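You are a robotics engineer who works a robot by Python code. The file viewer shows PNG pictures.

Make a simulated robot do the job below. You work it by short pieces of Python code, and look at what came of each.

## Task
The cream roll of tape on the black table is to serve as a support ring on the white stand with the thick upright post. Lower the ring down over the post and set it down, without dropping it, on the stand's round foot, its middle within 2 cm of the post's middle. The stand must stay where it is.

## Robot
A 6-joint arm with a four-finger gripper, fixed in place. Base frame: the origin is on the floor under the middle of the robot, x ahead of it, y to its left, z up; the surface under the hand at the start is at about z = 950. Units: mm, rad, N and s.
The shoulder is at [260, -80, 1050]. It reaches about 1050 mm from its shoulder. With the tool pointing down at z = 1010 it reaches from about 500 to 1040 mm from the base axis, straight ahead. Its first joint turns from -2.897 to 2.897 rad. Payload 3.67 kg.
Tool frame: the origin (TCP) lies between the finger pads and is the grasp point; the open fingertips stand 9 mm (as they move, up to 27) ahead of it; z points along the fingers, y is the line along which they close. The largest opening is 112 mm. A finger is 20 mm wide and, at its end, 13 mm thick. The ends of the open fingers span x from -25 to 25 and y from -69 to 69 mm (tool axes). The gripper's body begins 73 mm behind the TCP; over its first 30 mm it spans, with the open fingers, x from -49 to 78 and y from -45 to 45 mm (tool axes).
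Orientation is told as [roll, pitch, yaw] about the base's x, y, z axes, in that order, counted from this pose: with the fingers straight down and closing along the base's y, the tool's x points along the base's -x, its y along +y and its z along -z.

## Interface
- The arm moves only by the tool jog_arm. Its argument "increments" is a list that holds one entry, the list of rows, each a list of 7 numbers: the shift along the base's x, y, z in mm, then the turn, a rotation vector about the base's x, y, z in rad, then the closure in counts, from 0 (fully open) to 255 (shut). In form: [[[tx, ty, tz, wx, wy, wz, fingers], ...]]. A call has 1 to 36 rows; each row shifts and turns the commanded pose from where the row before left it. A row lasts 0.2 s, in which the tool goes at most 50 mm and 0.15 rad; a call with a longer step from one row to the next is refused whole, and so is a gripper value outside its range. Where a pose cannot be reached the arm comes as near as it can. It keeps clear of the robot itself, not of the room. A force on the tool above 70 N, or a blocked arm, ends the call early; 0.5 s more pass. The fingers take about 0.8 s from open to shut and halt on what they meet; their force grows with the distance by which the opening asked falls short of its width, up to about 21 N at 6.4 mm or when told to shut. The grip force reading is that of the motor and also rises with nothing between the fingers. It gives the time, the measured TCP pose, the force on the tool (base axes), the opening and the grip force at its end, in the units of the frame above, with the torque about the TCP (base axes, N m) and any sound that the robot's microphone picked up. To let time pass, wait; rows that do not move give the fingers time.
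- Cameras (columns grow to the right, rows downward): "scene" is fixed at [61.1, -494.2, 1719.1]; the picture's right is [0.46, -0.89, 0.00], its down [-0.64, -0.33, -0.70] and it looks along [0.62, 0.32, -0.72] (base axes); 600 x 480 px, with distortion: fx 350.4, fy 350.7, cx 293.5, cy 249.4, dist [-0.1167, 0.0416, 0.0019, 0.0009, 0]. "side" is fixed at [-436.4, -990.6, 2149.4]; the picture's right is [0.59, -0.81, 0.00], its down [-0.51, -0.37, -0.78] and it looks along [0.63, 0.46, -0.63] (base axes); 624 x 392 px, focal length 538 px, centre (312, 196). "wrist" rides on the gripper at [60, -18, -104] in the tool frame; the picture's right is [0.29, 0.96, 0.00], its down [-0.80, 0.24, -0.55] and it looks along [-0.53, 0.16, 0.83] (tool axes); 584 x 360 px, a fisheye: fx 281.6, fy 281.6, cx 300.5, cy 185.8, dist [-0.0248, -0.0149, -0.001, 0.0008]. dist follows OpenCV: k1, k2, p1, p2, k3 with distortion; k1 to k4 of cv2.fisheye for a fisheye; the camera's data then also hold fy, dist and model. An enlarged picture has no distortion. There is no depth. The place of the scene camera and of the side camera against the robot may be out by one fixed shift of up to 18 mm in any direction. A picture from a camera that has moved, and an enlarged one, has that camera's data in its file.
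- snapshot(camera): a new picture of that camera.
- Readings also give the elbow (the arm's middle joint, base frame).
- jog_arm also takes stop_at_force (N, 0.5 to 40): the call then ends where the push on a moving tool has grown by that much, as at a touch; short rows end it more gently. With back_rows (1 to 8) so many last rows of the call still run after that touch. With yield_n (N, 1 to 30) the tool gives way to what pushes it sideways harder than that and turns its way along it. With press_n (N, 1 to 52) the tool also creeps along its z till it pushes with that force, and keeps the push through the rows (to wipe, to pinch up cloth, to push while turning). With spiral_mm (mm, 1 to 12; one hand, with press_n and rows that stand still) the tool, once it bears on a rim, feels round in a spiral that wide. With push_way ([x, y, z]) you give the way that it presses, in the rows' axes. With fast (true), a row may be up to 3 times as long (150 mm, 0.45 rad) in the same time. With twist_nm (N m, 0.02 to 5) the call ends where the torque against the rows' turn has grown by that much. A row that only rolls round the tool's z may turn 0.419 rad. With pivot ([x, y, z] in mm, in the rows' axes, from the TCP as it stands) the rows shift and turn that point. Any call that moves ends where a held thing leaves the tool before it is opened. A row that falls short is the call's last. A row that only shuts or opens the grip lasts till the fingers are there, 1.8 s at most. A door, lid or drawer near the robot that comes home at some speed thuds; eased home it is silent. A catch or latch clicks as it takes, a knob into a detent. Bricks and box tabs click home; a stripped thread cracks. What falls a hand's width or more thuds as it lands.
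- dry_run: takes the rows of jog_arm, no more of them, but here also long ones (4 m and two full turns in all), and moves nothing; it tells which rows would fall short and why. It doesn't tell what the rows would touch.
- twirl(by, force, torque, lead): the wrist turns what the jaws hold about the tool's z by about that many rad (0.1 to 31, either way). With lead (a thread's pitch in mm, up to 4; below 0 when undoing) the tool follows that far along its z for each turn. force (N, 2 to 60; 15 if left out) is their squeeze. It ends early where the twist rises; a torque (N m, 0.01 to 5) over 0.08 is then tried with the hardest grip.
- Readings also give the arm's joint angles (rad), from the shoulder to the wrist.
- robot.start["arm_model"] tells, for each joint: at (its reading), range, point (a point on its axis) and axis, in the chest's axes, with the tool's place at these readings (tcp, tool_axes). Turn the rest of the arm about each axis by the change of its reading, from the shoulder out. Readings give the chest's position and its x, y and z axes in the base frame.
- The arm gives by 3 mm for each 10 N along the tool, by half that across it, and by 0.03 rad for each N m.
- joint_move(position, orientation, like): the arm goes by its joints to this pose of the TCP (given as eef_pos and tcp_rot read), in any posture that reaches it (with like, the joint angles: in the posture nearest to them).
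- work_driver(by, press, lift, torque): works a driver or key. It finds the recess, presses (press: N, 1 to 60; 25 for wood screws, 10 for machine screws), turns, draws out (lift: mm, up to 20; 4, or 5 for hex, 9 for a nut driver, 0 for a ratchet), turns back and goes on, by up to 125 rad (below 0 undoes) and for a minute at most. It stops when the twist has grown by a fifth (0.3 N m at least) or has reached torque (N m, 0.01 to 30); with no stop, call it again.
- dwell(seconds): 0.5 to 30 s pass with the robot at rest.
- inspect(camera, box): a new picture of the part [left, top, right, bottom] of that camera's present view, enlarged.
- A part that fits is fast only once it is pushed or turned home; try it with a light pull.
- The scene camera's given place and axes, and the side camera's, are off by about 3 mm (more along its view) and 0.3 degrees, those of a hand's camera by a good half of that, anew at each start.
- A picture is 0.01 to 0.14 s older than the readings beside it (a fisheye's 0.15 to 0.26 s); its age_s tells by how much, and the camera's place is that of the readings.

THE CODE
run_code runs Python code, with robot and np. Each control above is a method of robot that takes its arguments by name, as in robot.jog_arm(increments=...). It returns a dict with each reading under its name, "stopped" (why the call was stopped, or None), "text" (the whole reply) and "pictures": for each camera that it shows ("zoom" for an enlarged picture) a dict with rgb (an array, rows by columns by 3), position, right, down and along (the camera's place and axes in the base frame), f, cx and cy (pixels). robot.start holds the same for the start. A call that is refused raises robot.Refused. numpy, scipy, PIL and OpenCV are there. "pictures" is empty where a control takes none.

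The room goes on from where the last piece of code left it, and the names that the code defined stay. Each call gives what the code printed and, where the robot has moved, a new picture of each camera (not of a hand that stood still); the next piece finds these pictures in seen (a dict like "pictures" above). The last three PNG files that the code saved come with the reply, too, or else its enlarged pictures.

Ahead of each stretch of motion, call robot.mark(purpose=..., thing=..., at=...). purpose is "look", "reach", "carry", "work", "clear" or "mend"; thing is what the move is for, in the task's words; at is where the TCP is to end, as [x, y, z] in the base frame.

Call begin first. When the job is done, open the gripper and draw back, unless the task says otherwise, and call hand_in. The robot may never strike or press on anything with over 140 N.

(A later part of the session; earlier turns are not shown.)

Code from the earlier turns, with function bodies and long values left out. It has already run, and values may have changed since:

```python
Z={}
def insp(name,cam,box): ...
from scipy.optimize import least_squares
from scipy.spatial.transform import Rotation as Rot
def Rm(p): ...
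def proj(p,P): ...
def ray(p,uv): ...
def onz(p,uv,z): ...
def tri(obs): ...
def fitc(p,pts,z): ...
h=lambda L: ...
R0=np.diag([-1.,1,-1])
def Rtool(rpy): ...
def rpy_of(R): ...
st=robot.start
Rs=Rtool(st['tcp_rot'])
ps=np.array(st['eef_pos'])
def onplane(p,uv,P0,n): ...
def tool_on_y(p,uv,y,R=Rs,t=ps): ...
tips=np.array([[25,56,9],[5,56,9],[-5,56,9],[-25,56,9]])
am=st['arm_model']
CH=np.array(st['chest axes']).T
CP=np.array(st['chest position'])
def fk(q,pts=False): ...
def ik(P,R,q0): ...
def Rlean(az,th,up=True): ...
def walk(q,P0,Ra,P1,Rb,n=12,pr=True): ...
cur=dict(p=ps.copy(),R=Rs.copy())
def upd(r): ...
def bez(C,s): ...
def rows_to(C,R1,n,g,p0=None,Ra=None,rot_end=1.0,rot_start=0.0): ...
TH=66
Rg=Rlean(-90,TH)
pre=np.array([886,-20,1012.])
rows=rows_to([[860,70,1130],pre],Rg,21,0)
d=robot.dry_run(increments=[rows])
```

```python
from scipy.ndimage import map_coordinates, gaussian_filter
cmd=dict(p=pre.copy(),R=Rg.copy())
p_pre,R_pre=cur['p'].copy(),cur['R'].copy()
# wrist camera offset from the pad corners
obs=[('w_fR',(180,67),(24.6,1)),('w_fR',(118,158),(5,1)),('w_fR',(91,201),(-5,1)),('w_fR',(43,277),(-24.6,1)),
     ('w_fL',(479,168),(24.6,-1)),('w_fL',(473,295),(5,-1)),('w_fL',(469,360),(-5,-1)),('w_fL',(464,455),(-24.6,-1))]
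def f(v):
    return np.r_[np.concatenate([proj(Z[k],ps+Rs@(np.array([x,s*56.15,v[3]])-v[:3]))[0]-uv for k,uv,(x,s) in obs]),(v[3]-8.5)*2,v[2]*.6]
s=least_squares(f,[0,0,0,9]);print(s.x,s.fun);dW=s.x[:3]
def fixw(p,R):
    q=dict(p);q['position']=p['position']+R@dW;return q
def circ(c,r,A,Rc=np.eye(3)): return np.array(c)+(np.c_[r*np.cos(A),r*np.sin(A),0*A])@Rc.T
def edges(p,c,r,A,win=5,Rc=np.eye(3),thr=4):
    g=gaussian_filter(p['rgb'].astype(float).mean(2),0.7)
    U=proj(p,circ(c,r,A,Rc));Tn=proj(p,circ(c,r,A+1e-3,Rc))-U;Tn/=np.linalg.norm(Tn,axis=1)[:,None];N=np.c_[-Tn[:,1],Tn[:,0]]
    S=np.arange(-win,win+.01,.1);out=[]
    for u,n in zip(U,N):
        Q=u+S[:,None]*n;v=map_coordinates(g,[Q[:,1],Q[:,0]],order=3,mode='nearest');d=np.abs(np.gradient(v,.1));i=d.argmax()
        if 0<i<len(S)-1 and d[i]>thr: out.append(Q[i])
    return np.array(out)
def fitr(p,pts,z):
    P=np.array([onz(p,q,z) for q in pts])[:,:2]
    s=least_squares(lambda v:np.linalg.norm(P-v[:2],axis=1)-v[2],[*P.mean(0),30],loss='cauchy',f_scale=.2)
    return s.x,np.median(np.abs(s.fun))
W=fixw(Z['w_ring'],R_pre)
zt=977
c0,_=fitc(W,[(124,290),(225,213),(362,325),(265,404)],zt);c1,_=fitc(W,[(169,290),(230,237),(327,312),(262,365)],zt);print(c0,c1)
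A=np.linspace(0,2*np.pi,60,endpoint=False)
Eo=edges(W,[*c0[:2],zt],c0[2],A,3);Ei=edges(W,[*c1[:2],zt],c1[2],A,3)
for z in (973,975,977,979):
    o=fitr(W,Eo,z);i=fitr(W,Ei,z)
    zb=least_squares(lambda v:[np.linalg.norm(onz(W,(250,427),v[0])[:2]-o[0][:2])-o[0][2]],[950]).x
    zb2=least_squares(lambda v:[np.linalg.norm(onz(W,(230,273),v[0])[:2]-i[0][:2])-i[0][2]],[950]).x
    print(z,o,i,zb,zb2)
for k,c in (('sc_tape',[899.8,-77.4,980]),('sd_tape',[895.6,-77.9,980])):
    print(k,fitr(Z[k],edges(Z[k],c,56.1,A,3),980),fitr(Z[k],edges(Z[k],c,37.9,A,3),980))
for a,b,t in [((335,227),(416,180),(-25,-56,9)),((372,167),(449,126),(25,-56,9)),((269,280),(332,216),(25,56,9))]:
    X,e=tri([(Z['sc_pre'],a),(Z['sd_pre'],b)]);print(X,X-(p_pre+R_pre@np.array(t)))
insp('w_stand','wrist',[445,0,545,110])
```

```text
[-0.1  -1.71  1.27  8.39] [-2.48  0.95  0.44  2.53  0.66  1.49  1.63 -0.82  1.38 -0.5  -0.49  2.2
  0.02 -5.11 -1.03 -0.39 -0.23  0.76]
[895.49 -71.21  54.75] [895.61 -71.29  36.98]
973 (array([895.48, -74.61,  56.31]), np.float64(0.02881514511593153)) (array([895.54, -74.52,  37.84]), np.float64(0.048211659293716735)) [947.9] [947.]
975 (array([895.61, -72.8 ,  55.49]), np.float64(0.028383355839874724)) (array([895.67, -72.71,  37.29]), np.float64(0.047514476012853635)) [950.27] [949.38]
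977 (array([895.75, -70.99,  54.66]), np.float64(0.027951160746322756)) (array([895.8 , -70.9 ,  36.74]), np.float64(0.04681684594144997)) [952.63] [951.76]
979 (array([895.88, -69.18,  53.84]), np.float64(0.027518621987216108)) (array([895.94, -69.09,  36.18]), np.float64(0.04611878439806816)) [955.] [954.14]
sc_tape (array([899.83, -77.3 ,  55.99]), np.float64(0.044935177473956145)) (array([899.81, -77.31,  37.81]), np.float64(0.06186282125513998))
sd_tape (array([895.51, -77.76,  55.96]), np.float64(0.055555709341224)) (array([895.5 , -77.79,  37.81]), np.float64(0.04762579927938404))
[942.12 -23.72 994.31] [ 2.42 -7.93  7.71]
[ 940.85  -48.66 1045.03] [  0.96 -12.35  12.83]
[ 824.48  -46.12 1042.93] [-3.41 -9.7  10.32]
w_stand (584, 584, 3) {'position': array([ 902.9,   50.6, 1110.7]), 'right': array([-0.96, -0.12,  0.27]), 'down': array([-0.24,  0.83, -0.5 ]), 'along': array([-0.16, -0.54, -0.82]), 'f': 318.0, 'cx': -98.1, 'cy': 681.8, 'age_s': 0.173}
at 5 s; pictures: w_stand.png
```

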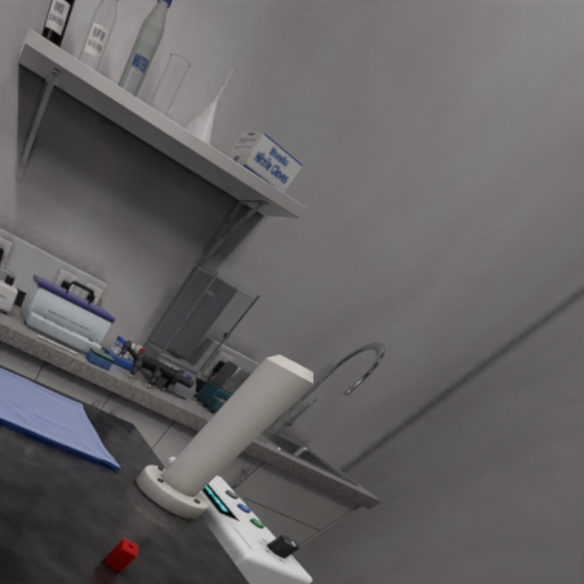

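```python
robot.mark(purpose='reach',thing='cream roll of tape',at=[895.5,-75,979.5])
t1=np.array([895.5,-50,980.])
rows=rows_to([[895,-28,984],t1],Rg,8,0)
upd(robot.jog_arm(increments=[rows]))
insp('w_ring','wrist',[150,30,480,320])
insp('sc_pre','scene',[250,160,340,232])
insp('sd_pre','side',[270,135,355,192])
```

```text
max step 9.218994527380554 0.0010029198259643005
time: 7.1
eef_pos: [898.2, -52.7, 979.5]
tcp_rot: [-0.007, 1.152, 1.561]
wrist_force: [-0.1, 0.8, -0.1]
moment: [0.04, 0.04, 0.01]
grip_width: 112.3
gripper_force: 0.0
joint angles: [-0.422, 0.883, 0.0, 1.513, -0.986, 1.527, -0.663]
elbow: [581.1, 64.1, 1289.4]
joints allow a turn about the tool's z of: [3.665, -2.269]
chest position: [261.9, -1.6, 1049.0]
chest axes: [[1.0, 0.0001, -0.0018], [-0.0001, 1.0, -0.0002], [0.0018, 0.0002, 1.0]]
w_ring (584, 584, 3) {'position': array([ 915.3,   18.1, 1076.2]), 'right': array([-0.96, -0.11,  0.26]), 'down': array([-0.23,  0.83, -0.5 ]), 'along': array([-0.16, -0.54, -0.82]), 'f': 368.1, 'cx': 255.9, 'cy': 317.3, 'age_s': 0.192}
sc_pre (479, 600, 3) {'position': array([  61.1, -494.2, 1719.1]), 'right': array([ 0.46, -0.89,  0.  ]), 'down': array([-0.64, -0.33, -0.7 ]), 'along': array([ 0.62,  0.32, -0.72]), 'f': 2299.9, 'cx': 290.2, 'cy': 592.6, 'age_s': 0.041}
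sd_pre (392, 624, 3) {'position': array([-436.4, -990.6, 2149.4]), 'right': array([ 0.59, -0.81,  0.  ]), 'down': array([-0.51, -0.37, -0.78]), 'along': array([ 0.63,  0.46, -0.63]), 'f': 3703.4, 'cx': 308.6, 'cy': 419.5, 'age_s': 0.049}
at 7 s; pictures: scene, wrist, side, w_ring.png, sc_pre.png, sd_pre.png
```

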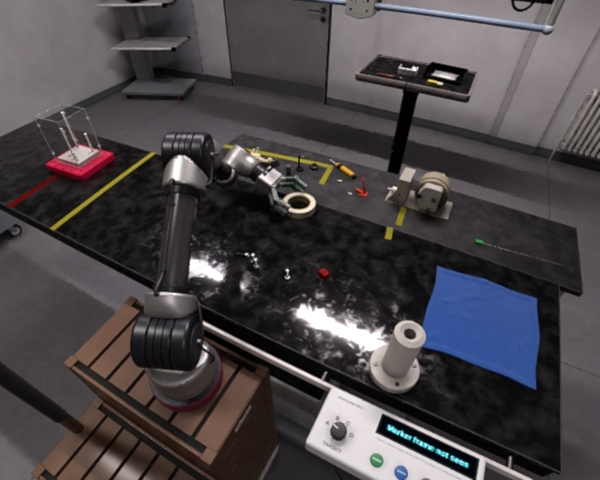

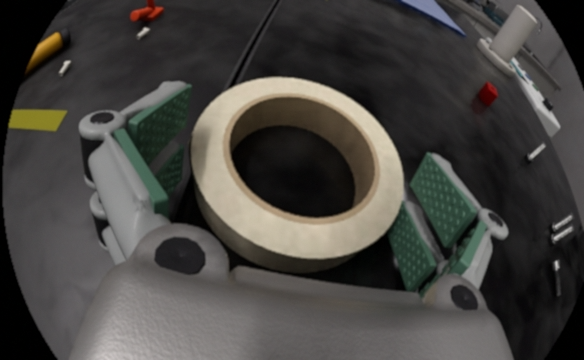

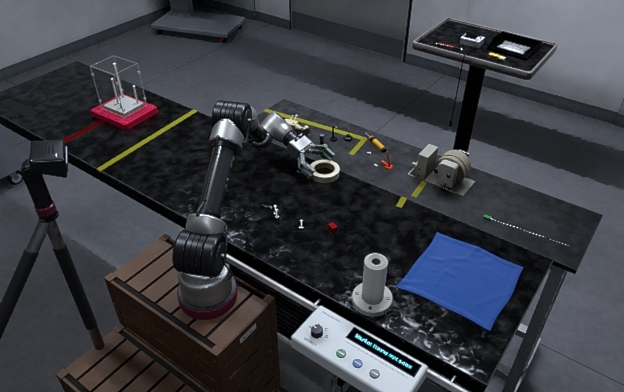

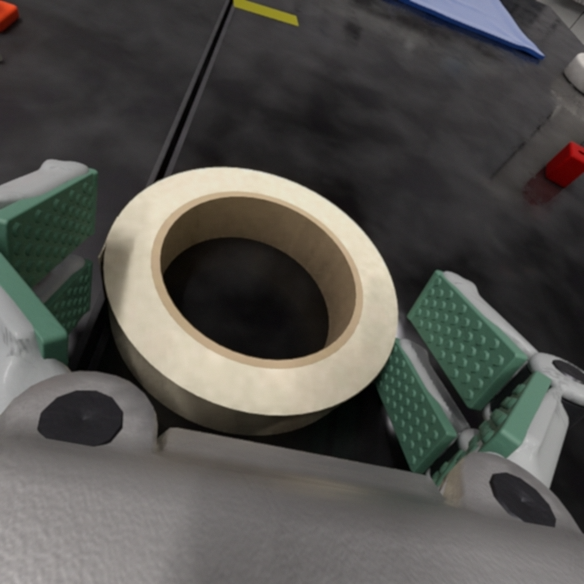

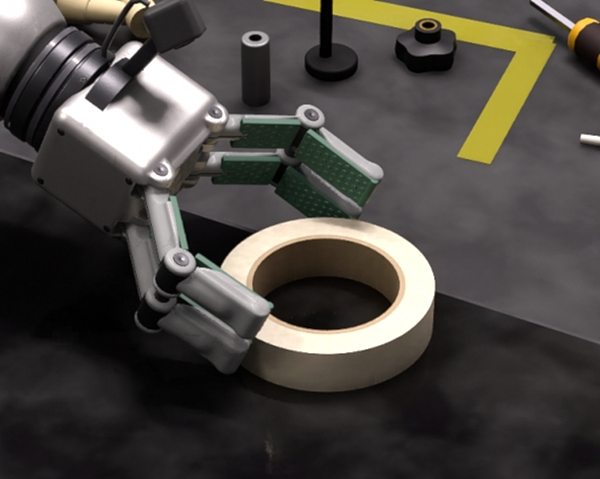

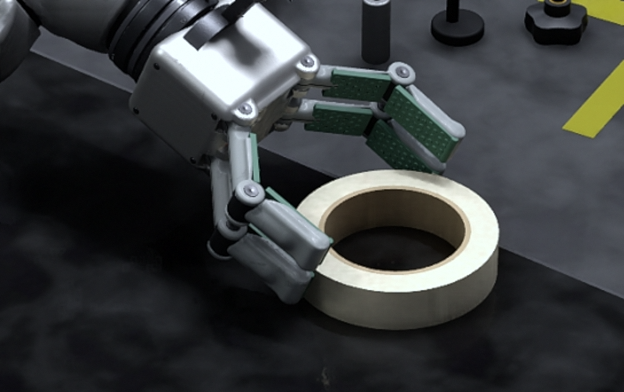

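```python
cmd['p']=cmd['p']+np.array(rows)[:,:3].sum(0);cmd['R']=Rot.from_rotvec(np.array(rows)[:,3:6].sum(0)).as_matrix()@cmd['R'];print(cmd['p'],rpy_of(cmd['R']))
W=fixw(Z['w_ring'],cur['R'])
zt=974.5
c0,_=fitc(W,[(105,260),(225,166),(398,310),(280,415)],zt);c1,_=fitc(W,[(161,255),(235,196),(357,295),(275,359)],zt);print(c0,c1)
Eo=edges(W,[*c0[:2],zt],c0[2],A,3);Ei=edges(W,[*c1[:2],zt],c1[2],A,3)
for z in (973,974,975,976):
    o=fitr(W,Eo,z);i=fitr(W,Ei,z)
    zb=least_squares(lambda v:[np.linalg.norm(onz(W,(255,435),v[0])[:2]-o[0][:2])-o[0][2]],[950]).x
    zb2=least_squares(lambda v:[np.linalg.norm(onz(W,(232,238),v[0])[:2]-i[0][:2])-i[0][2]],[950]).x
    print(z,o,i,zb,zb2)
for k,pts in (('sc_pre',[(328,217),(436,285),(328,353),(250,238)]),('sd_pre',[(394,169),(499,230),(396,292),(320,187)])):
    c,_=fitc(Z[k],pts,980)
    print(k,fitr(Z[k],edges(Z[k],[*c[:2],980],56,A,3),980),fitr(Z[k],edges(Z[k],[*c[:2],980],37.8,A,3),980))
insp('w_a','wrist',[150,120,230,210]);insp('w_b','wrist',[360,170,450,270])
```

```text
[897.7 -52.1 978.7] [-0.01  1.16  1.56]
[896.48 -72.43  54.56] [896.36 -72.29  36.87]
973 (array([896.45, -73.44,  55.35]), np.float64(0.05429733420190175)) (array([896.52, -73.35,  37.28]), np.float64(0.05517211800336952)) [948.7] [947.36]
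974 (array([896.65, -72.56,  54.81]), np.float64(0.053788389635816)) (array([896.72, -72.47,  36.91]), np.float64(0.05462502163051397)) [949.94] [948.61]
975 (array([896.85, -71.68,  54.27]), np.float64(0.053278632979633755)) (array([896.92, -71.59,  36.55]), np.float64(0.05407813102057091)) [951.18] [949.86]
976 (array([897.05, -70.8 ,  53.73]), np.float64(0.05276806839195558)) (array([897.12, -70.71,  36.19]), np.float64(0.05353144990304415)) [952.41] [951.11]
sc_pre (array([899.55, -77.35,  56.06]), np.float64(0.0462515650889479)) (array([899.58, -77.37,  37.76]), np.float64(0.05869355403322629))
sd_pre (array([895.66, -77.72,  56.05]), np.float64(0.05377441344334244)) (array([895.68, -77.74,  37.74]), np.float64(0.05182833101430617))
w_a (584, 584, 3) {'position': array([ 915.3,   18.1, 1076.2]), 'right': array([-0.96, -0.11,  0.26]), 'down': array([-0.23,  0.83, -0.5 ]), 'along': array([-0.16, -0.54, -0.82]), 'f': 1601.9, 'cx': 988.3, 'cy': 429.3, 'age_s': 0.192}
w_b (584, 584, 3) {'position': array([ 915.3,   18.1, 1076.2]), 'right': array([-0.96, -0.11,  0.26]), 'down': array([-0.23,  0.83, -0.5 ]), 'along': array([-0.16, -0.54, -0.82]), 'f': 1421.4, 'cx': -299.8, 'cy': 89.2, 'age_s': 0.192}
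at 7 s; pictures: w_a.png, w_b.png
```

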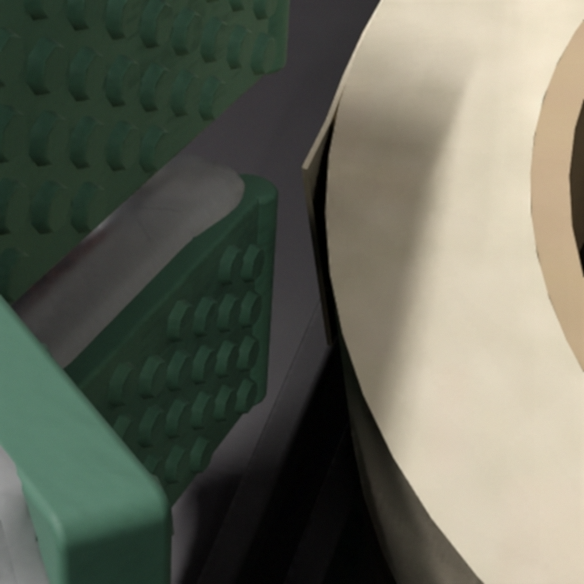

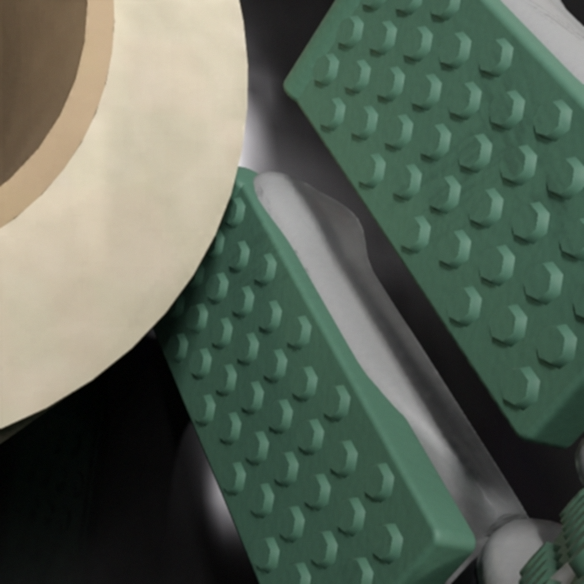

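```python
def go(rows,**k):
    r=robot.jog_arm(increments=[rows],**k);upd(r)
    a=np.array(rows);cmd['p']=cmd['p']+a[:,:3].sum(0)
    for w in a[:,3:6]:cmd['R']=Rot.from_rotvec(w).as_matrix()@cmd['R']
    print('cmd',cmd['p'],np.round(rpy_of(cmd['R']),3).tolist(),r['stopped']);return r
rows=rows_to([[896.3,-56,979],[896.4,-64,978.8],[896.3,-76.5,978.8]],cur['R'],7,0)
go(rows)
insp('w_ring','wrist',[150,30,480,320])
insp('sc_pre','scene',[250,160,340,232])
insp('sd_pre','side',[270,135,355,192])
```

```text
max step 5.755213315536466 0.0
time: 8.8
eef_pos: [894.9, -74.7, 979.8]
tcp_rot: [-0.004, 1.153, 1.566]
wrist_force: [0.2, -1.5, -0.8]
moment: [0.02, -0.01, 0.02]
grip_width: 112.3
gripper_force: 0.1
joint angles: [-0.389, 0.862, 0.0, 1.559, -1.012, 1.496, -0.654]
elbow: [582.1, 54.0, 1296.7]
joints allow a turn about the tool's z of: [3.665, -2.269]
chest position: [261.9, -1.7, 1049.0]
chest axes: [[1.0, 0.0001, -0.0018], [-0.0001, 1.0, -0.0002], [0.0018, 0.0002, 1.0]]
cmd [895.8 -75.9 978. ] [-0.009, 1.156, 1.561] None
w_ring (584, 584, 3) {'position': array([ 913.6,   -5.7, 1075.2]), 'right': array([-0.96, -0.12,  0.26]), 'down': array([-0.24,  0.83, -0.5 ]), 'along': array([-0.16, -0.55, -0.82]), 'f': 368.1, 'cx': 255.9, 'cy': 317.3, 'age_s': 0.194}
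sc_pre (479, 600, 3) {'position': array([  61.1, -494.2, 1719.1]), 'right': array([ 0.46, -0.89,  0.  ]), 'down': array([-0.64, -0.33, -0.7 ]), 'along': array([ 0.62,  0.32, -0.72]), 'f': 2299.9, 'cx': 290.2, 'cy': 592.6, 'age_s': 0.043}
sd_pre (392, 624, 3) {'position': array([-436.4, -990.6, 2149.4]), 'right': array([ 0.59, -0.81,  0.  ]), 'down': array([-0.51, -0.37, -0.78]), 'along': array([ 0.63,  0.46, -0.63]), 'f': 3703.4, 'cx': 308.6, 'cy': 419.5, 'age_s': 0.018}
at 9 s; pictures: scene, wrist, side, w_ring.png, sc_pre.png, sd_pre.png
```

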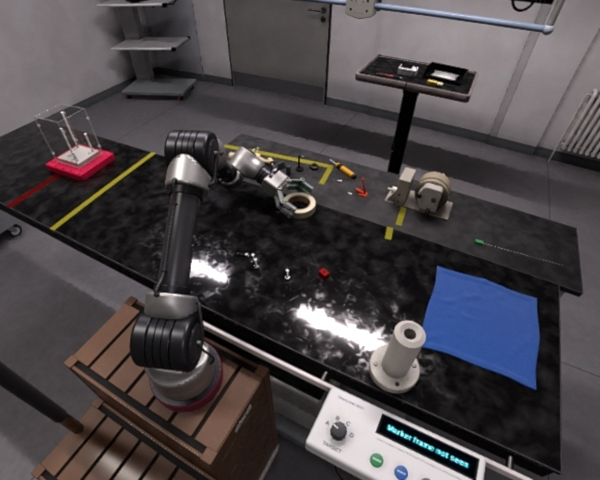

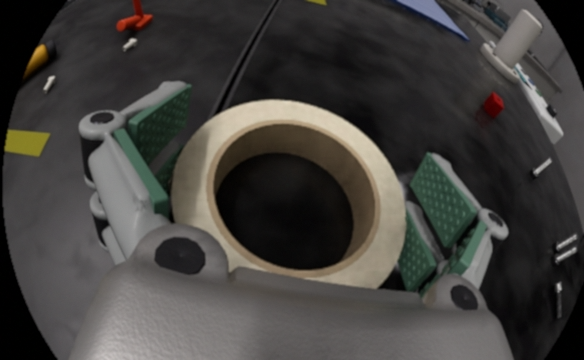

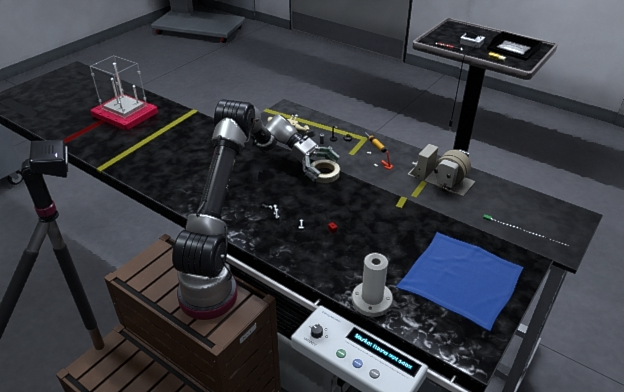

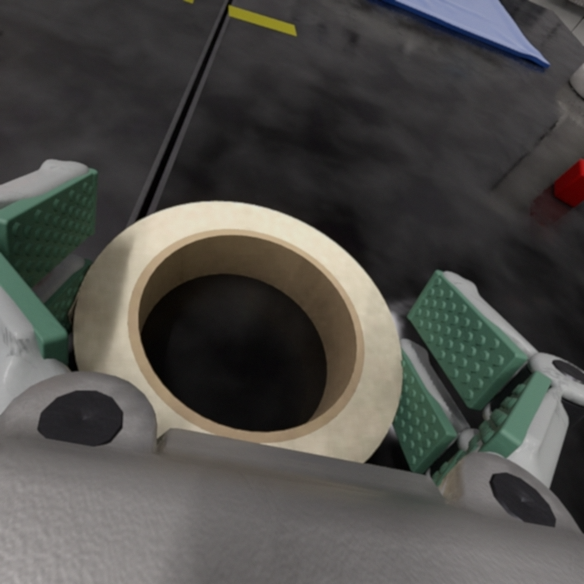

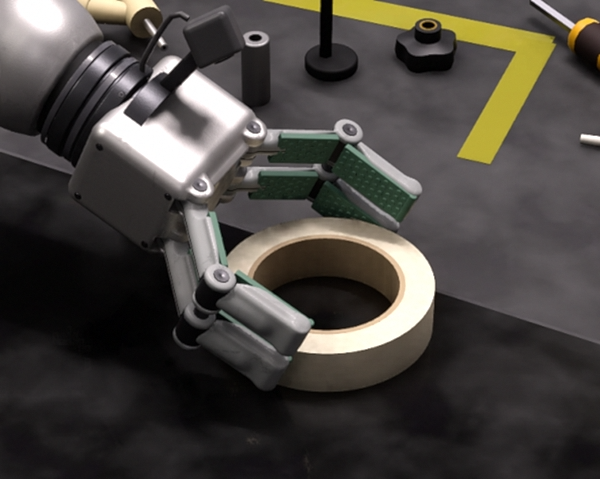

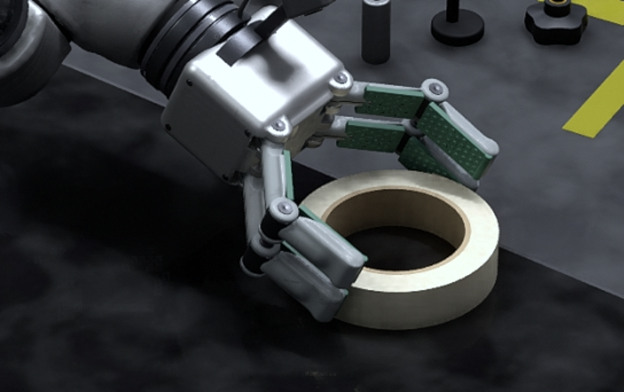

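```python
r=robot.inspect(camera='wrist',box=[150,30,480,320]);print(r['text']);Z['w_ring']=r['pictures']['zoom']
# camera in the tool frame, from the start readings
w0=robot.start['pictures']['wrist']
camT=Rs.T@(w0['position']-ps);camR=Rm(w0)@Rs;print(camT,camR)
def tool_of(p):
    U,_,Vt=np.linalg.svd(Rm(p).T@camR);R=U@Vt;return p['position']-R@camT,R
pt,Rt=tool_of(Z['w_ring']);print(pt,np.round(rpy_of(Rt),3).tolist())
W=fixw(Z['w_ring'],Rt)
zt=972.7
Eo=edges(W,[896.4,-73.8,zt],55.5,np.radians(np.linspace(150,380,50)),5);Ei=edges(W,[896.4,-73.8,zt],37.4,np.radians(np.linspace(170,360,50)),4)
for z in (972,973,974):
    o=fitr(W,Eo,z);i=fitr(W,Ei,z);print(z,o,i,Rt.T@(np.r_[o[0][:2],z]-pt))
for t in [(-5,56,9),(-25,56,9),(-5,-56,9),(-25,-56,9),(-49,0,-73)]:print(t,pt+Rt@np.array(t))
```

```text
1.31 times; it has an f, cx and cy of its own
[  60.71  -17.51 -105.22] [[ 0.29  0.96 -0.  ]
 [-0.8   0.24 -0.55]
 [-0.53  0.16  0.83]]
[896.3  -77.16 976.93] [-0.007, 1.152, 1.563]
972 (array([895.91, -74.34,  55.45]), np.float64(0.03949447005097184)) (array([895.93, -74.07,  37.48]), np.float64(0.023921336536510296)) [-5.65  0.41 -0.57]
973 (array([896.1 , -73.69,  54.91]), np.float64(0.03914604489002116)) (array([896.12, -73.42,  37.12]), np.float64(0.023684789543207074)) [-5.    0.22 -1.58]
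974 (array([896.29, -73.03,  54.37]), np.float64(0.03879608533673817)) (array([896.31, -72.76,  36.75]), np.float64(0.023448341341595125)) [-4.36  0.02 -2.59]
(-5, 56, 9) [840.32 -83.29 968.54]
(-25, 56, 9) [840.38 -75.17 950.27]
(-5, -56, 9) [952.32 -83.42 968.87]
(-25, -56, 9) [952.38 -75.3  950.59]
(-49, 0, -73) [896.44   9.45 961.82]
at 9 s; pictures: 034_zoom.png
```

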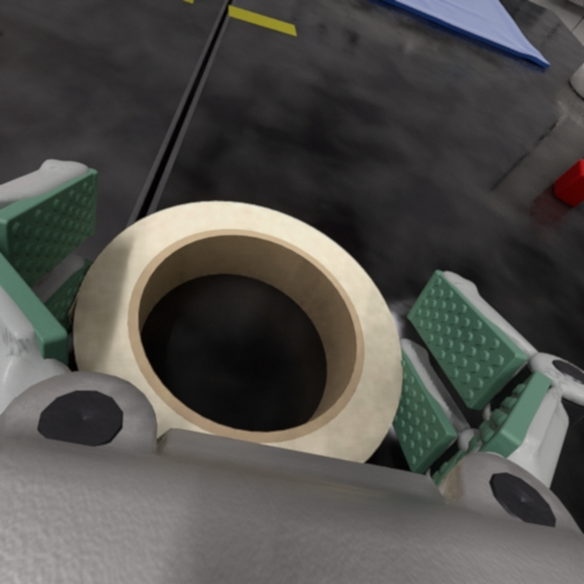

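```python
camT=np.array([60,-18,-104.])
G=34
go([[0,0,0,0,0,0,G]])
insp('w_ring','wrist',[150,30,480,320])
insp('sc_pre','scene',[250,160,340,232])
```

```text
time: 9.6
eef_pos: [895.0, -74.9, 980.2]
tcp_rot: [-0.002, 1.153, 1.568]
wrist_force: [-0.2, 0.4, 0.7]
mean force: [-0.25, -0.06, -0.08]
moment: [0.07, -0.06, 0.01]
grip_width: 108.4
gripper_force: 20.5
joint angles: [-0.389, 0.862, 0.0, 1.559, -1.012, 1.496, -0.656]
elbow: [582.1, 54.0, 1296.7]
joints allow a turn about the tool's z of: [3.665, -2.269]
chest position: [261.9, -1.7, 1049.0]
chest axes: [[1.0, 0.0, -0.0018], [0.0, 1.0, -0.0002], [0.0018, 0.0002, 1.0]]
cmd [895.8 -75.9 978. ] [-0.009, 1.156, 1.561] None
w_ring (584, 584, 3) {'position': array([ 913.8,   -5.9, 1075.6]), 'right': array([-0.96, -0.12,  0.26]), 'down': array([-0.24,  0.83, -0.5 ]), 'along': array([-0.16, -0.55, -0.82]), 'f': 368.1, 'cx': 255.9, 'cy': 317.3, 'age_s': 0.195}
sc_pre (479, 600, 3) {'position': array([  61.1, -494.2, 1719.1]), 'right': array([ 0.46, -0.89,  0.  ]), 'down': array([-0.64, -0.33, -0.7 ]), 'along': array([ 0.62,  0.32, -0.72]), 'f': 2299.9, 'cx': 290.2, 'cy': 592.6, 'age_s': 0.044}
at 10 s; pictures: scene, wrist, side, w_ring.png, sc_pre.png
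```

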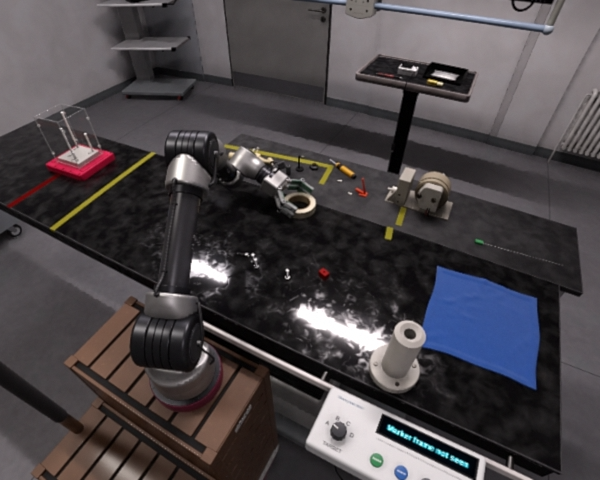

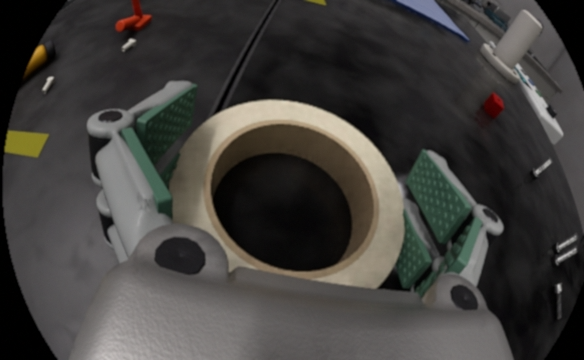

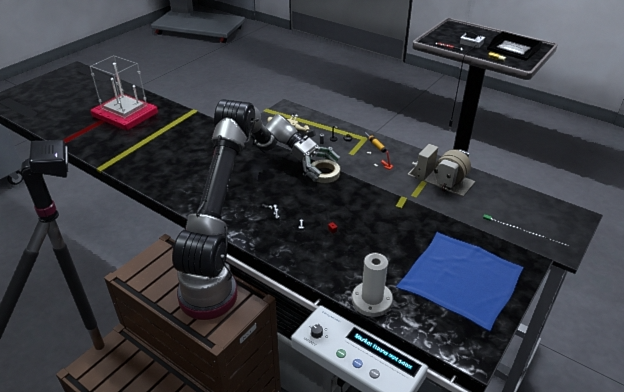

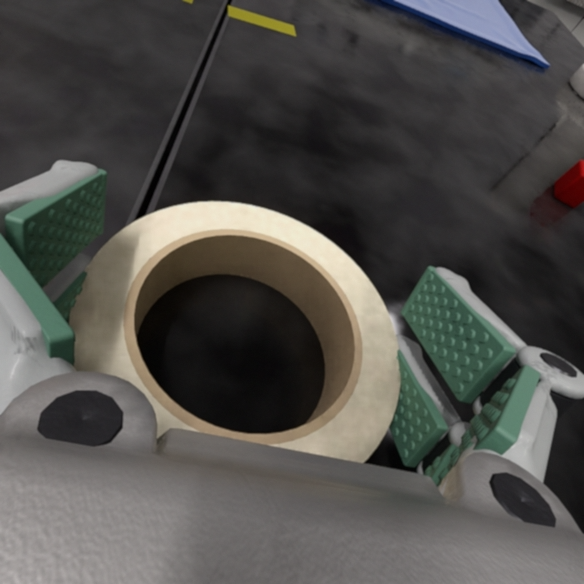

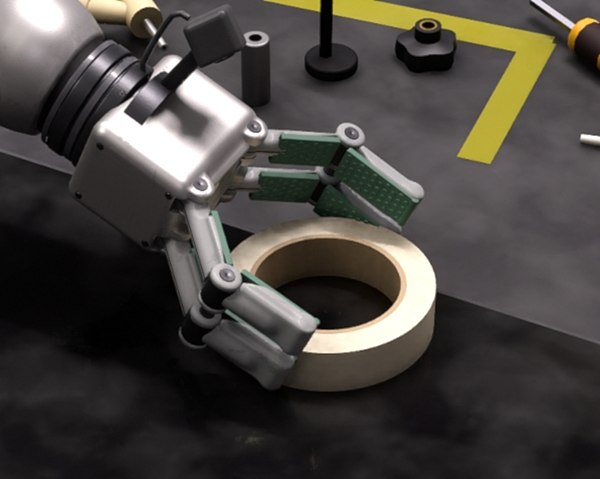

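```python
insp('w_stand','wrist',[478,2,542,88])
Rp=Rlean(-122,TH)
hov=np.array([484,-528,1168.])
lift=rows_to([cmd['p']+[0,0,25],cmd['p']+[-4,-4,45]],cmd['R'],5,G,cmd['p'],cmd['R'])
p1=cmd['p']+[-4,-4,45]
carry=rows_to([[860,-115,1170],[640,-380,1185],hov],Rp,24,G,p1,cmd['R'])
print(robot.dry_run(increments=[lift+carry+[[0,0,-45,0,0,0,G]]*4])['text'])
robot.mark(purpose='carry',thing='cream roll of tape',at=[484,-528,996])
go(lift)
insp('w_ring','wrist',[150,30,480,320])
insp('sc_pre','scene',[250,145,340,217])
```

```text
w_stand (584, 584, 3) {'position': array([ 913.8,   -5.9, 1075.6]), 'right': array([-0.96, -0.12,  0.26]), 'down': array([-0.24,  0.83, -0.5 ]), 'along': array([-0.16, -0.55, -0.82]), 'f': 341.4, 'cx': -148.4, 'cy': 732.1, 'age_s': 0.195}
max step 13.42483191701115 0.0
max step 46.214374287987084 0.034765690077128965
every row is in reach
time: 10.9
eef_pos: [889.3, -79.8, 1023.8]
tcp_rot: [-0.002, 1.153, 1.568]
wrist_force: [-1.0, 0.1, -0.6]
moment: [0.02, -0.02, 0.03]
grip_width: 108.4
gripper_force: 21.0
joint angles: [-0.386, 0.791, 0.0, 1.571, -1.011, 1.525, -0.709]
elbow: [565.6, 44.0, 1319.3]
joints allow a turn about the tool's z of: [3.665, -2.269]
chest position: [261.8, -1.7, 1049.0]
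chest axes: [[1.0, 0.0, -0.0018], [0.0, 1.0, -0.0002], [0.0018, 0.0002, 1.0]]
cmd [ 891.8  -79.9 1023. ] [-0.009, 1.156, 1.561] None
w_ring (584, 584, 3) {'position': array([ 907.9,   -8.7, 1120.8]), 'right': array([-0.96, -0.11,  0.26]), 'down': array([-0.24,  0.83, -0.5 ]), 'along': array([-0.16, -0.55, -0.82]), 'f': 368.1, 'cx': 255.9, 'cy': 317.3, 'age_s': 0.197}
sc_pre (479, 600, 3) {'position': array([  61.1, -494.2, 1719.1]), 'right': array([ 0.46, -0.89,  0.  ]), 'down': array([-0.64, -0.33, -0.7 ]), 'along': array([ 0.62,  0.32, -0.72]), 'f': 2285.6, 'cx': 290.0, 'cy': 690.1, 'age_s': 0.046}
at 11 s; pictures: scene, wrist, side, w_stand.png, w_ring.png, sc_pre.png
```

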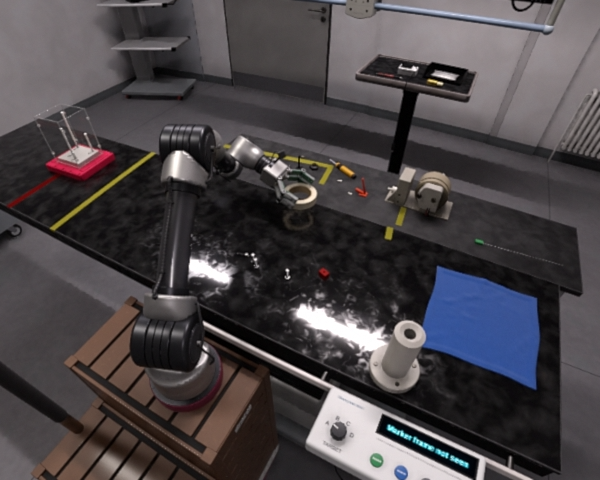

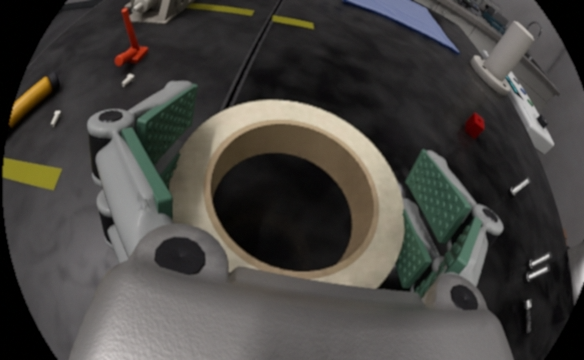

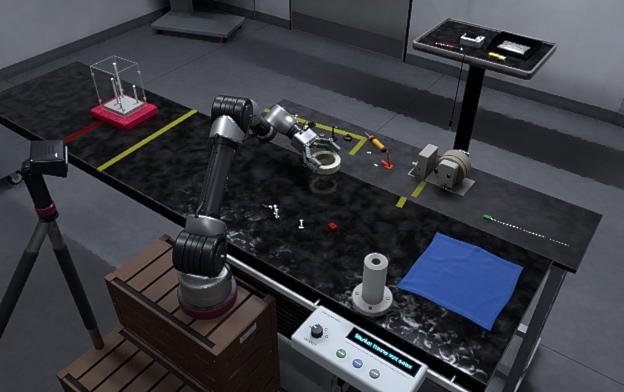

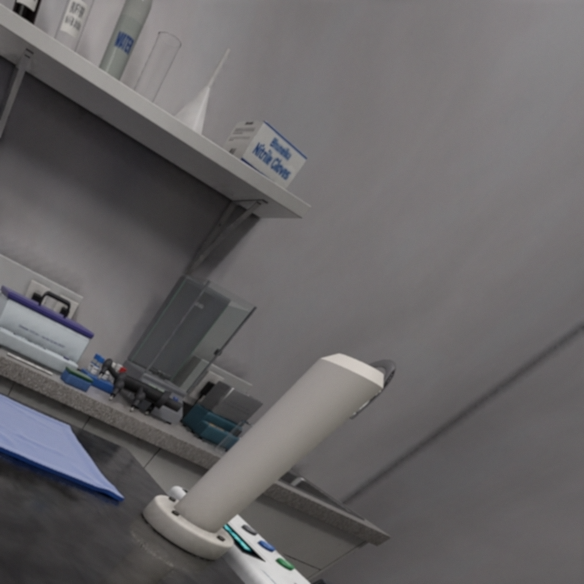

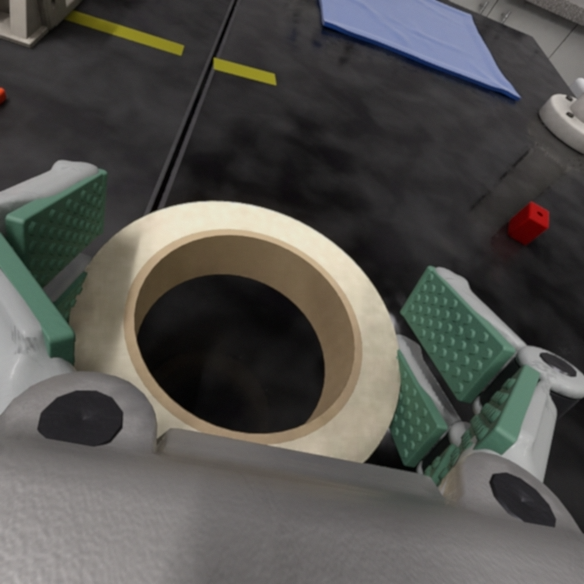

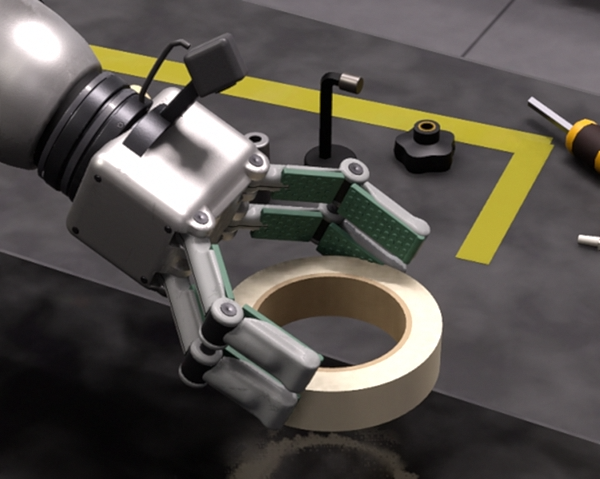

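```python
Ws=fixw(Z['w_stand'],cmd['R']);d=ray(Ws,(361,363));t=((np.array([484,-528])-Ws['position'][:2])@d[:2])/(d[:2]@d[:2]);top=Ws['position']+t*d;print('post top',top)
assert top[2]<1120
Rp=Rot.from_euler('z',-32,degrees=True).as_matrix()@cmd['R']
hov=np.array([483,-529,1165.])
carry=rows_to([[860,-115,1170],[640,-380,1185],hov],Rp,24,G,cmd['p'],cmd['R'])
go(carry+[[0,0,0,0,0,0,G]])
insp('w_ring','wrist',[150,30,480,320])
insp('sc_hov','scene',[360,255,480,400])
insp('sd_hov','side',[330,205,430,322])
```

```text
post top [ 485.15 -528.95 1112.04]
max step 46.286114877255336 0.03482578275970168
time: 17.0
eef_pos: [481.9, -530.3, 1165.3]
tcp_rot: [-0.006, 1.154, 1.006]
wrist_force: [0.6, 0.2, -1.3]
moment: [0.01, -0.01, -0.05]
grip_width: 108.4
gripper_force: 20.9
joint angles: [0.63, 0.124, 0.0, 2.267, -1.325, 1.223, -0.805]
elbow: [330.4, -134.1, 1466.0]
joints allow a turn about the tool's z of: [3.665, -2.094]
chest position: [261.5, -1.1, 1048.9]
chest axes: [[1.0, 0.0, -0.0013], [0.0, 1.0, 0.0011], [0.0013, -0.0011, 1.0]]
cmd [ 483. -529. 1165.] [-0.009, 1.156, 1.003] None
w_ring (584, 584, 3) {'position': array([ 534. , -479.8, 1262.1]), 'right': array([-0.87,  0.41,  0.26]), 'down': array([ 0.24,  0.83, -0.51]), 'along': array([-0.42, -0.38, -0.82]), 'f': 368.1, 'cx': 255.9, 'cy': 317.3, 'age_s': 0.189}
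sc_hov (479, 600, 3) {'position': array([  61.1, -494.2, 1719.1]), 'right': array([ 0.46, -0.89,  0.  ]), 'down': array([-0.64, -0.33, -0.7 ]), 'along': array([ 0.62,  0.32, -0.72]), 'f': 1104.7, 'cx': -113.4, 'cy': -17.7, 'age_s': 0.038}
sd_hov (392, 624, 3) {'position': array([-436.4, -990.6, 2149.4]), 'right': array([ 0.59, -0.81,  0.  ]), 'down': array([-0.51, -0.37, -0.78]), 'along': array([ 0.63,  0.46, -0.63]), 'f': 1804.2, 'cx': 84.2, 'cy': -30.2, 'age_s': 0.045}
at 17 s; pictures: scene, wrist, side, w_ring.png, sc_hov.png, sd_hov.png
```

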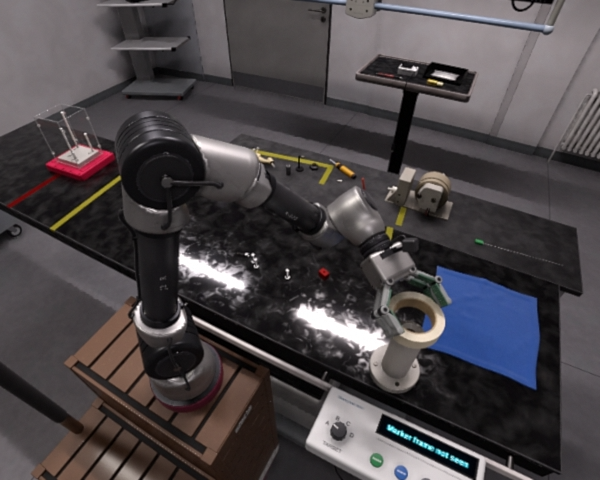

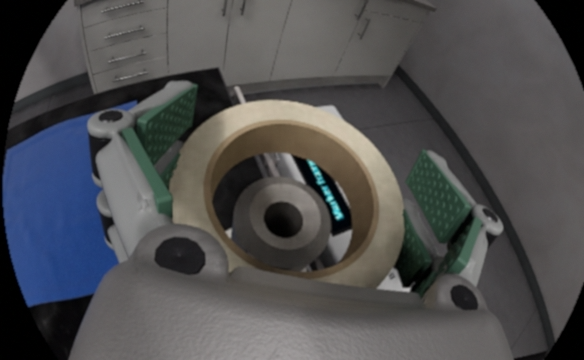

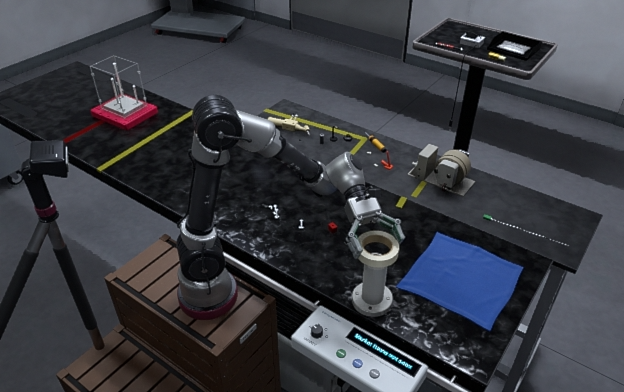

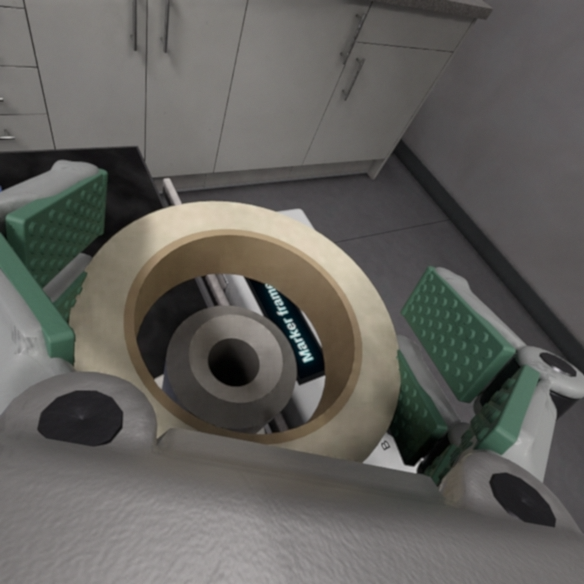

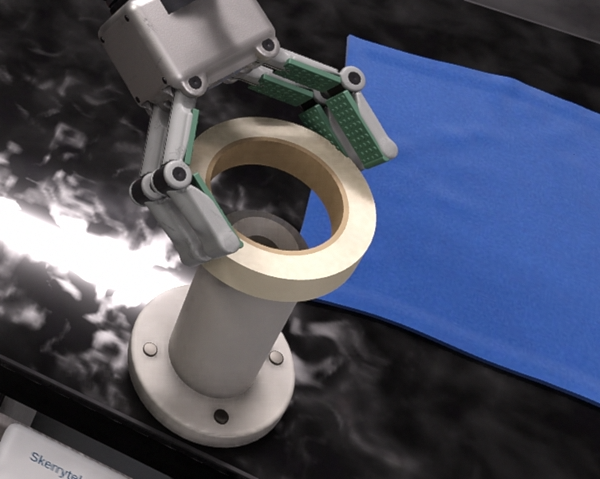

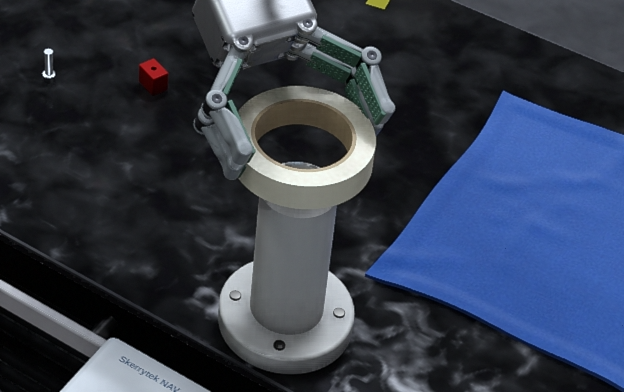

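```python
pt,Rt=tool_of(Z['w_ring']);print(pt,np.round(rpy_of(Rt),3).tolist())
W=fixw(Z['w_ring'],Rt)
cT=np.array([-5.65,0,-0.57]);c=pt+Rt@cT;print('ring pred',c)
Eo=edges(W,c,55.5,np.radians(np.linspace(150,380,50)-32),4);Ei=edges(W,c,37.4,np.radians(np.linspace(170,360,50)-32),3,thr=2)
print('ring',fitr(W,Eo,c[2]),fitr(W,Ei,c[2]))
# post's rim circle, in the fixed camera and the wrist camera
rim=fitc(Z['sc_stand'],h([(607,215),(700,135),(838,255),(740,336)]),1116);print('rim sc',rim)
for z in (1104,1108,1112):
    print(z,'rim',fitc(W,[(189,350),(232,314),(282,362),(238,402)],z),'outer',fitc(W,[(164,365),(227,305),(297,372),(185,322),(275,322)],z-5))
for k,pts in (('sc_hov',[(258,117),(376,215),(297,280),(205,137)]),('sd_hov',[(303,86),(376,140),(305,186),(260,96)])):
    for z in (1160,1165,1170):
        c_,_=fitc(Z[k],pts,z)
        print(k,z,fitr(Z[k],edges(Z[k],[*c_[:2],z],c_[2],A,2.5),z))
insp('w_post','wrist',[225,165,345,280])
```

```text
[ 481.39 -530.32 1165.05] [-0.009, 1.154, 1.001]
ring pred [ 482.9  -527.95 1160.11]
ring (array([ 484.29, -528.29,   54.94]), np.float64(0.04370399832168914)) (array([ 484.29, -528.14,   37.16]), np.float64(0.026744369789593492))
rim sc (array([ 483.98, -535.15,   21.9 ]), np.float64(0.12383904257789169))
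1104 rim (array([ 471.93, -537.53,   23.02]), np.float64(0.11730343104004248)) outer (array([ 472.43, -536.28,   33.07]), np.float64(0.9150291080516126))
1108 rim (array([ 473.53, -536.11,   22.43]), np.float64(0.11432421716808605)) outer (array([ 473.96, -534.94,   32.26]), np.float64(0.8925047363512029))
1112 rim (array([ 475.13, -534.69,   21.85]), np.float64(0.11134500331476005)) outer (array([ 475.5 , -533.6 ,   31.44]), np.float64(0.8699803648014601))
sc_hov 1160 (array([ 493.03, -529.88,   56.74]), np.float64(0.050719083004374))
sc_hov 1165 (array([ 489.17, -529.56,   56.23]), np.float64(0.05043855201159175))
sc_hov 1170 (array([ 485.31, -529.25,   55.72]), np.float64(0.05015798009860006))
sd_hov 1160 (array([ 491.11, -528.08,   56.39]), np.float64(0.11907142582423802))
sd_hov 1165 (array([ 486.43, -530.42,   56.1 ]), np.float64(0.11846826388703846))
sd_hov 1170 (array([ 481.74, -532.76,   55.82]), np.float64(0.11786499222666436))
w_post (584, 584, 3) {'position': array([ 534. , -479.8, 1262.1]), 'right': array([-0.87,  0.41,  0.26]), 'down': array([ 0.24,  0.83, -0.51]), 'along': array([-0.42, -0.38, -0.82]), 'f': 1287.1, 'cx': 369.9, 'cy': 109.9, 'age_s': 0.189}
at 17 s; pictures: w_post.png
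```

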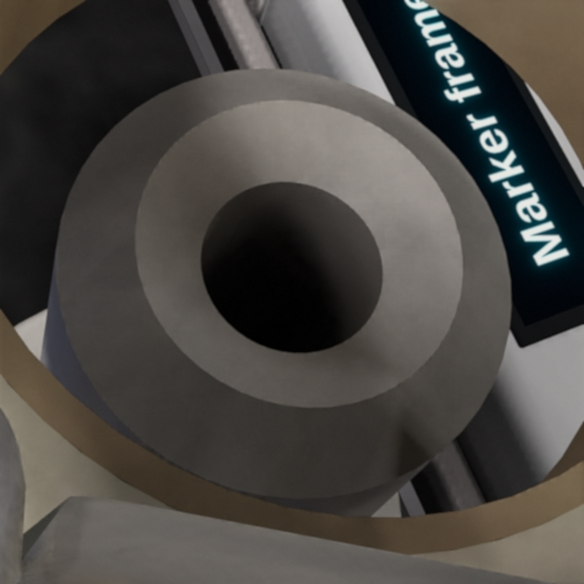

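```python
p0=cmd['p'].copy()
rows=rows_to([p0+[-9,-6,-3],p0+[-7.8,-5.3,-10],p0+[-7.8,-5.3,-20],p0+[-7.8,-5.3,-46]],cmd['R'],11,G,cmd['p'],cmd['R'])
print(np.cumsum(np.array(rows)[:,:3],0))
go(rows,stop_at_force=4)
insp('w_ring','wrist',[150,30,480,320])
insp('sc_hov','scene',[360,285,460,400])
insp('sd_hov','side',[330,220,430,322])
```

```text
max step 7.793310061953584 0.0
[[ -0.81  -0.54  -0.29]
 [ -2.7   -1.81  -1.23]
 [ -4.8   -3.21  -2.98]
 [ -6.43  -4.32  -5.78]
 [ -7.37  -4.97  -9.83]
 [ -7.75  -5.24 -15.28]
 [ -7.83  -5.31 -22.12]
 [ -7.82  -5.31 -29.91]
 [ -7.8   -5.3  -37.63]
 [ -7.8   -5.3  -43.63]
 [ -7.8   -5.3  -46.  ]]
time: 19.9
eef_pos: [475.3, -533.1, 1121.4]
tcp_rot: [-0.006, 1.154, 1.006]
wrist_force: [0.2, 0.5, -0.5]
moment: [0.0, 0.03, -0.02]
grip_width: 108.4
gripper_force: 20.6
joint angles: [0.66, 0.183, 0.0, 2.332, -1.391, 1.18, -0.681]
elbow: [350.1, -151.7, 1460.0]
joints allow a turn about the tool's z of: [3.665, -2.269]
chest position: [261.5, -1.2, 1048.9]
chest axes: [[1.0, 0.0, -0.0014], [0.0, 1.0, 0.0011], [0.0014, -0.0011, 1.0]]
cmd [ 475.2 -534.3 1119. ] [-0.009, 1.156, 1.003] None
w_ring (584, 584, 3) {'position': array([ 526.5, -485.4, 1218. ]), 'right': array([-0.87,  0.41,  0.26]), 'down': array([ 0.24,  0.83, -0.5 ]), 'along': array([-0.43, -0.38, -0.82]), 'f': 368.1, 'cx': 255.9, 'cy': 317.3, 'age_s': 0.176}
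sc_hov (479, 600, 3) {'position': array([  61.1, -494.2, 1719.1]), 'right': array([ 0.46, -0.89,  0.  ]), 'down': array([-0.64, -0.33, -0.7 ]), 'along': array([ 0.62,  0.32, -0.72]), 'f': 1387.7, 'cx': -176.0, 'cy': -141.6, 'age_s': 0.025}
sd_hov (392, 624, 3) {'position': array([-436.4, -990.6, 2149.4]), 'right': array([ 0.59, -0.81,  0.  ]), 'down': array([-0.51, -0.37, -0.78]), 'along': array([ 0.63,  0.46, -0.63]), 'f': 2069.6, 'cx': 50.7, 'cy': -92.2, 'age_s': 0.033}
at 20 s; pictures: scene, wrist, side, w_ring.png, sc_hov.png, sd_hov.png
```

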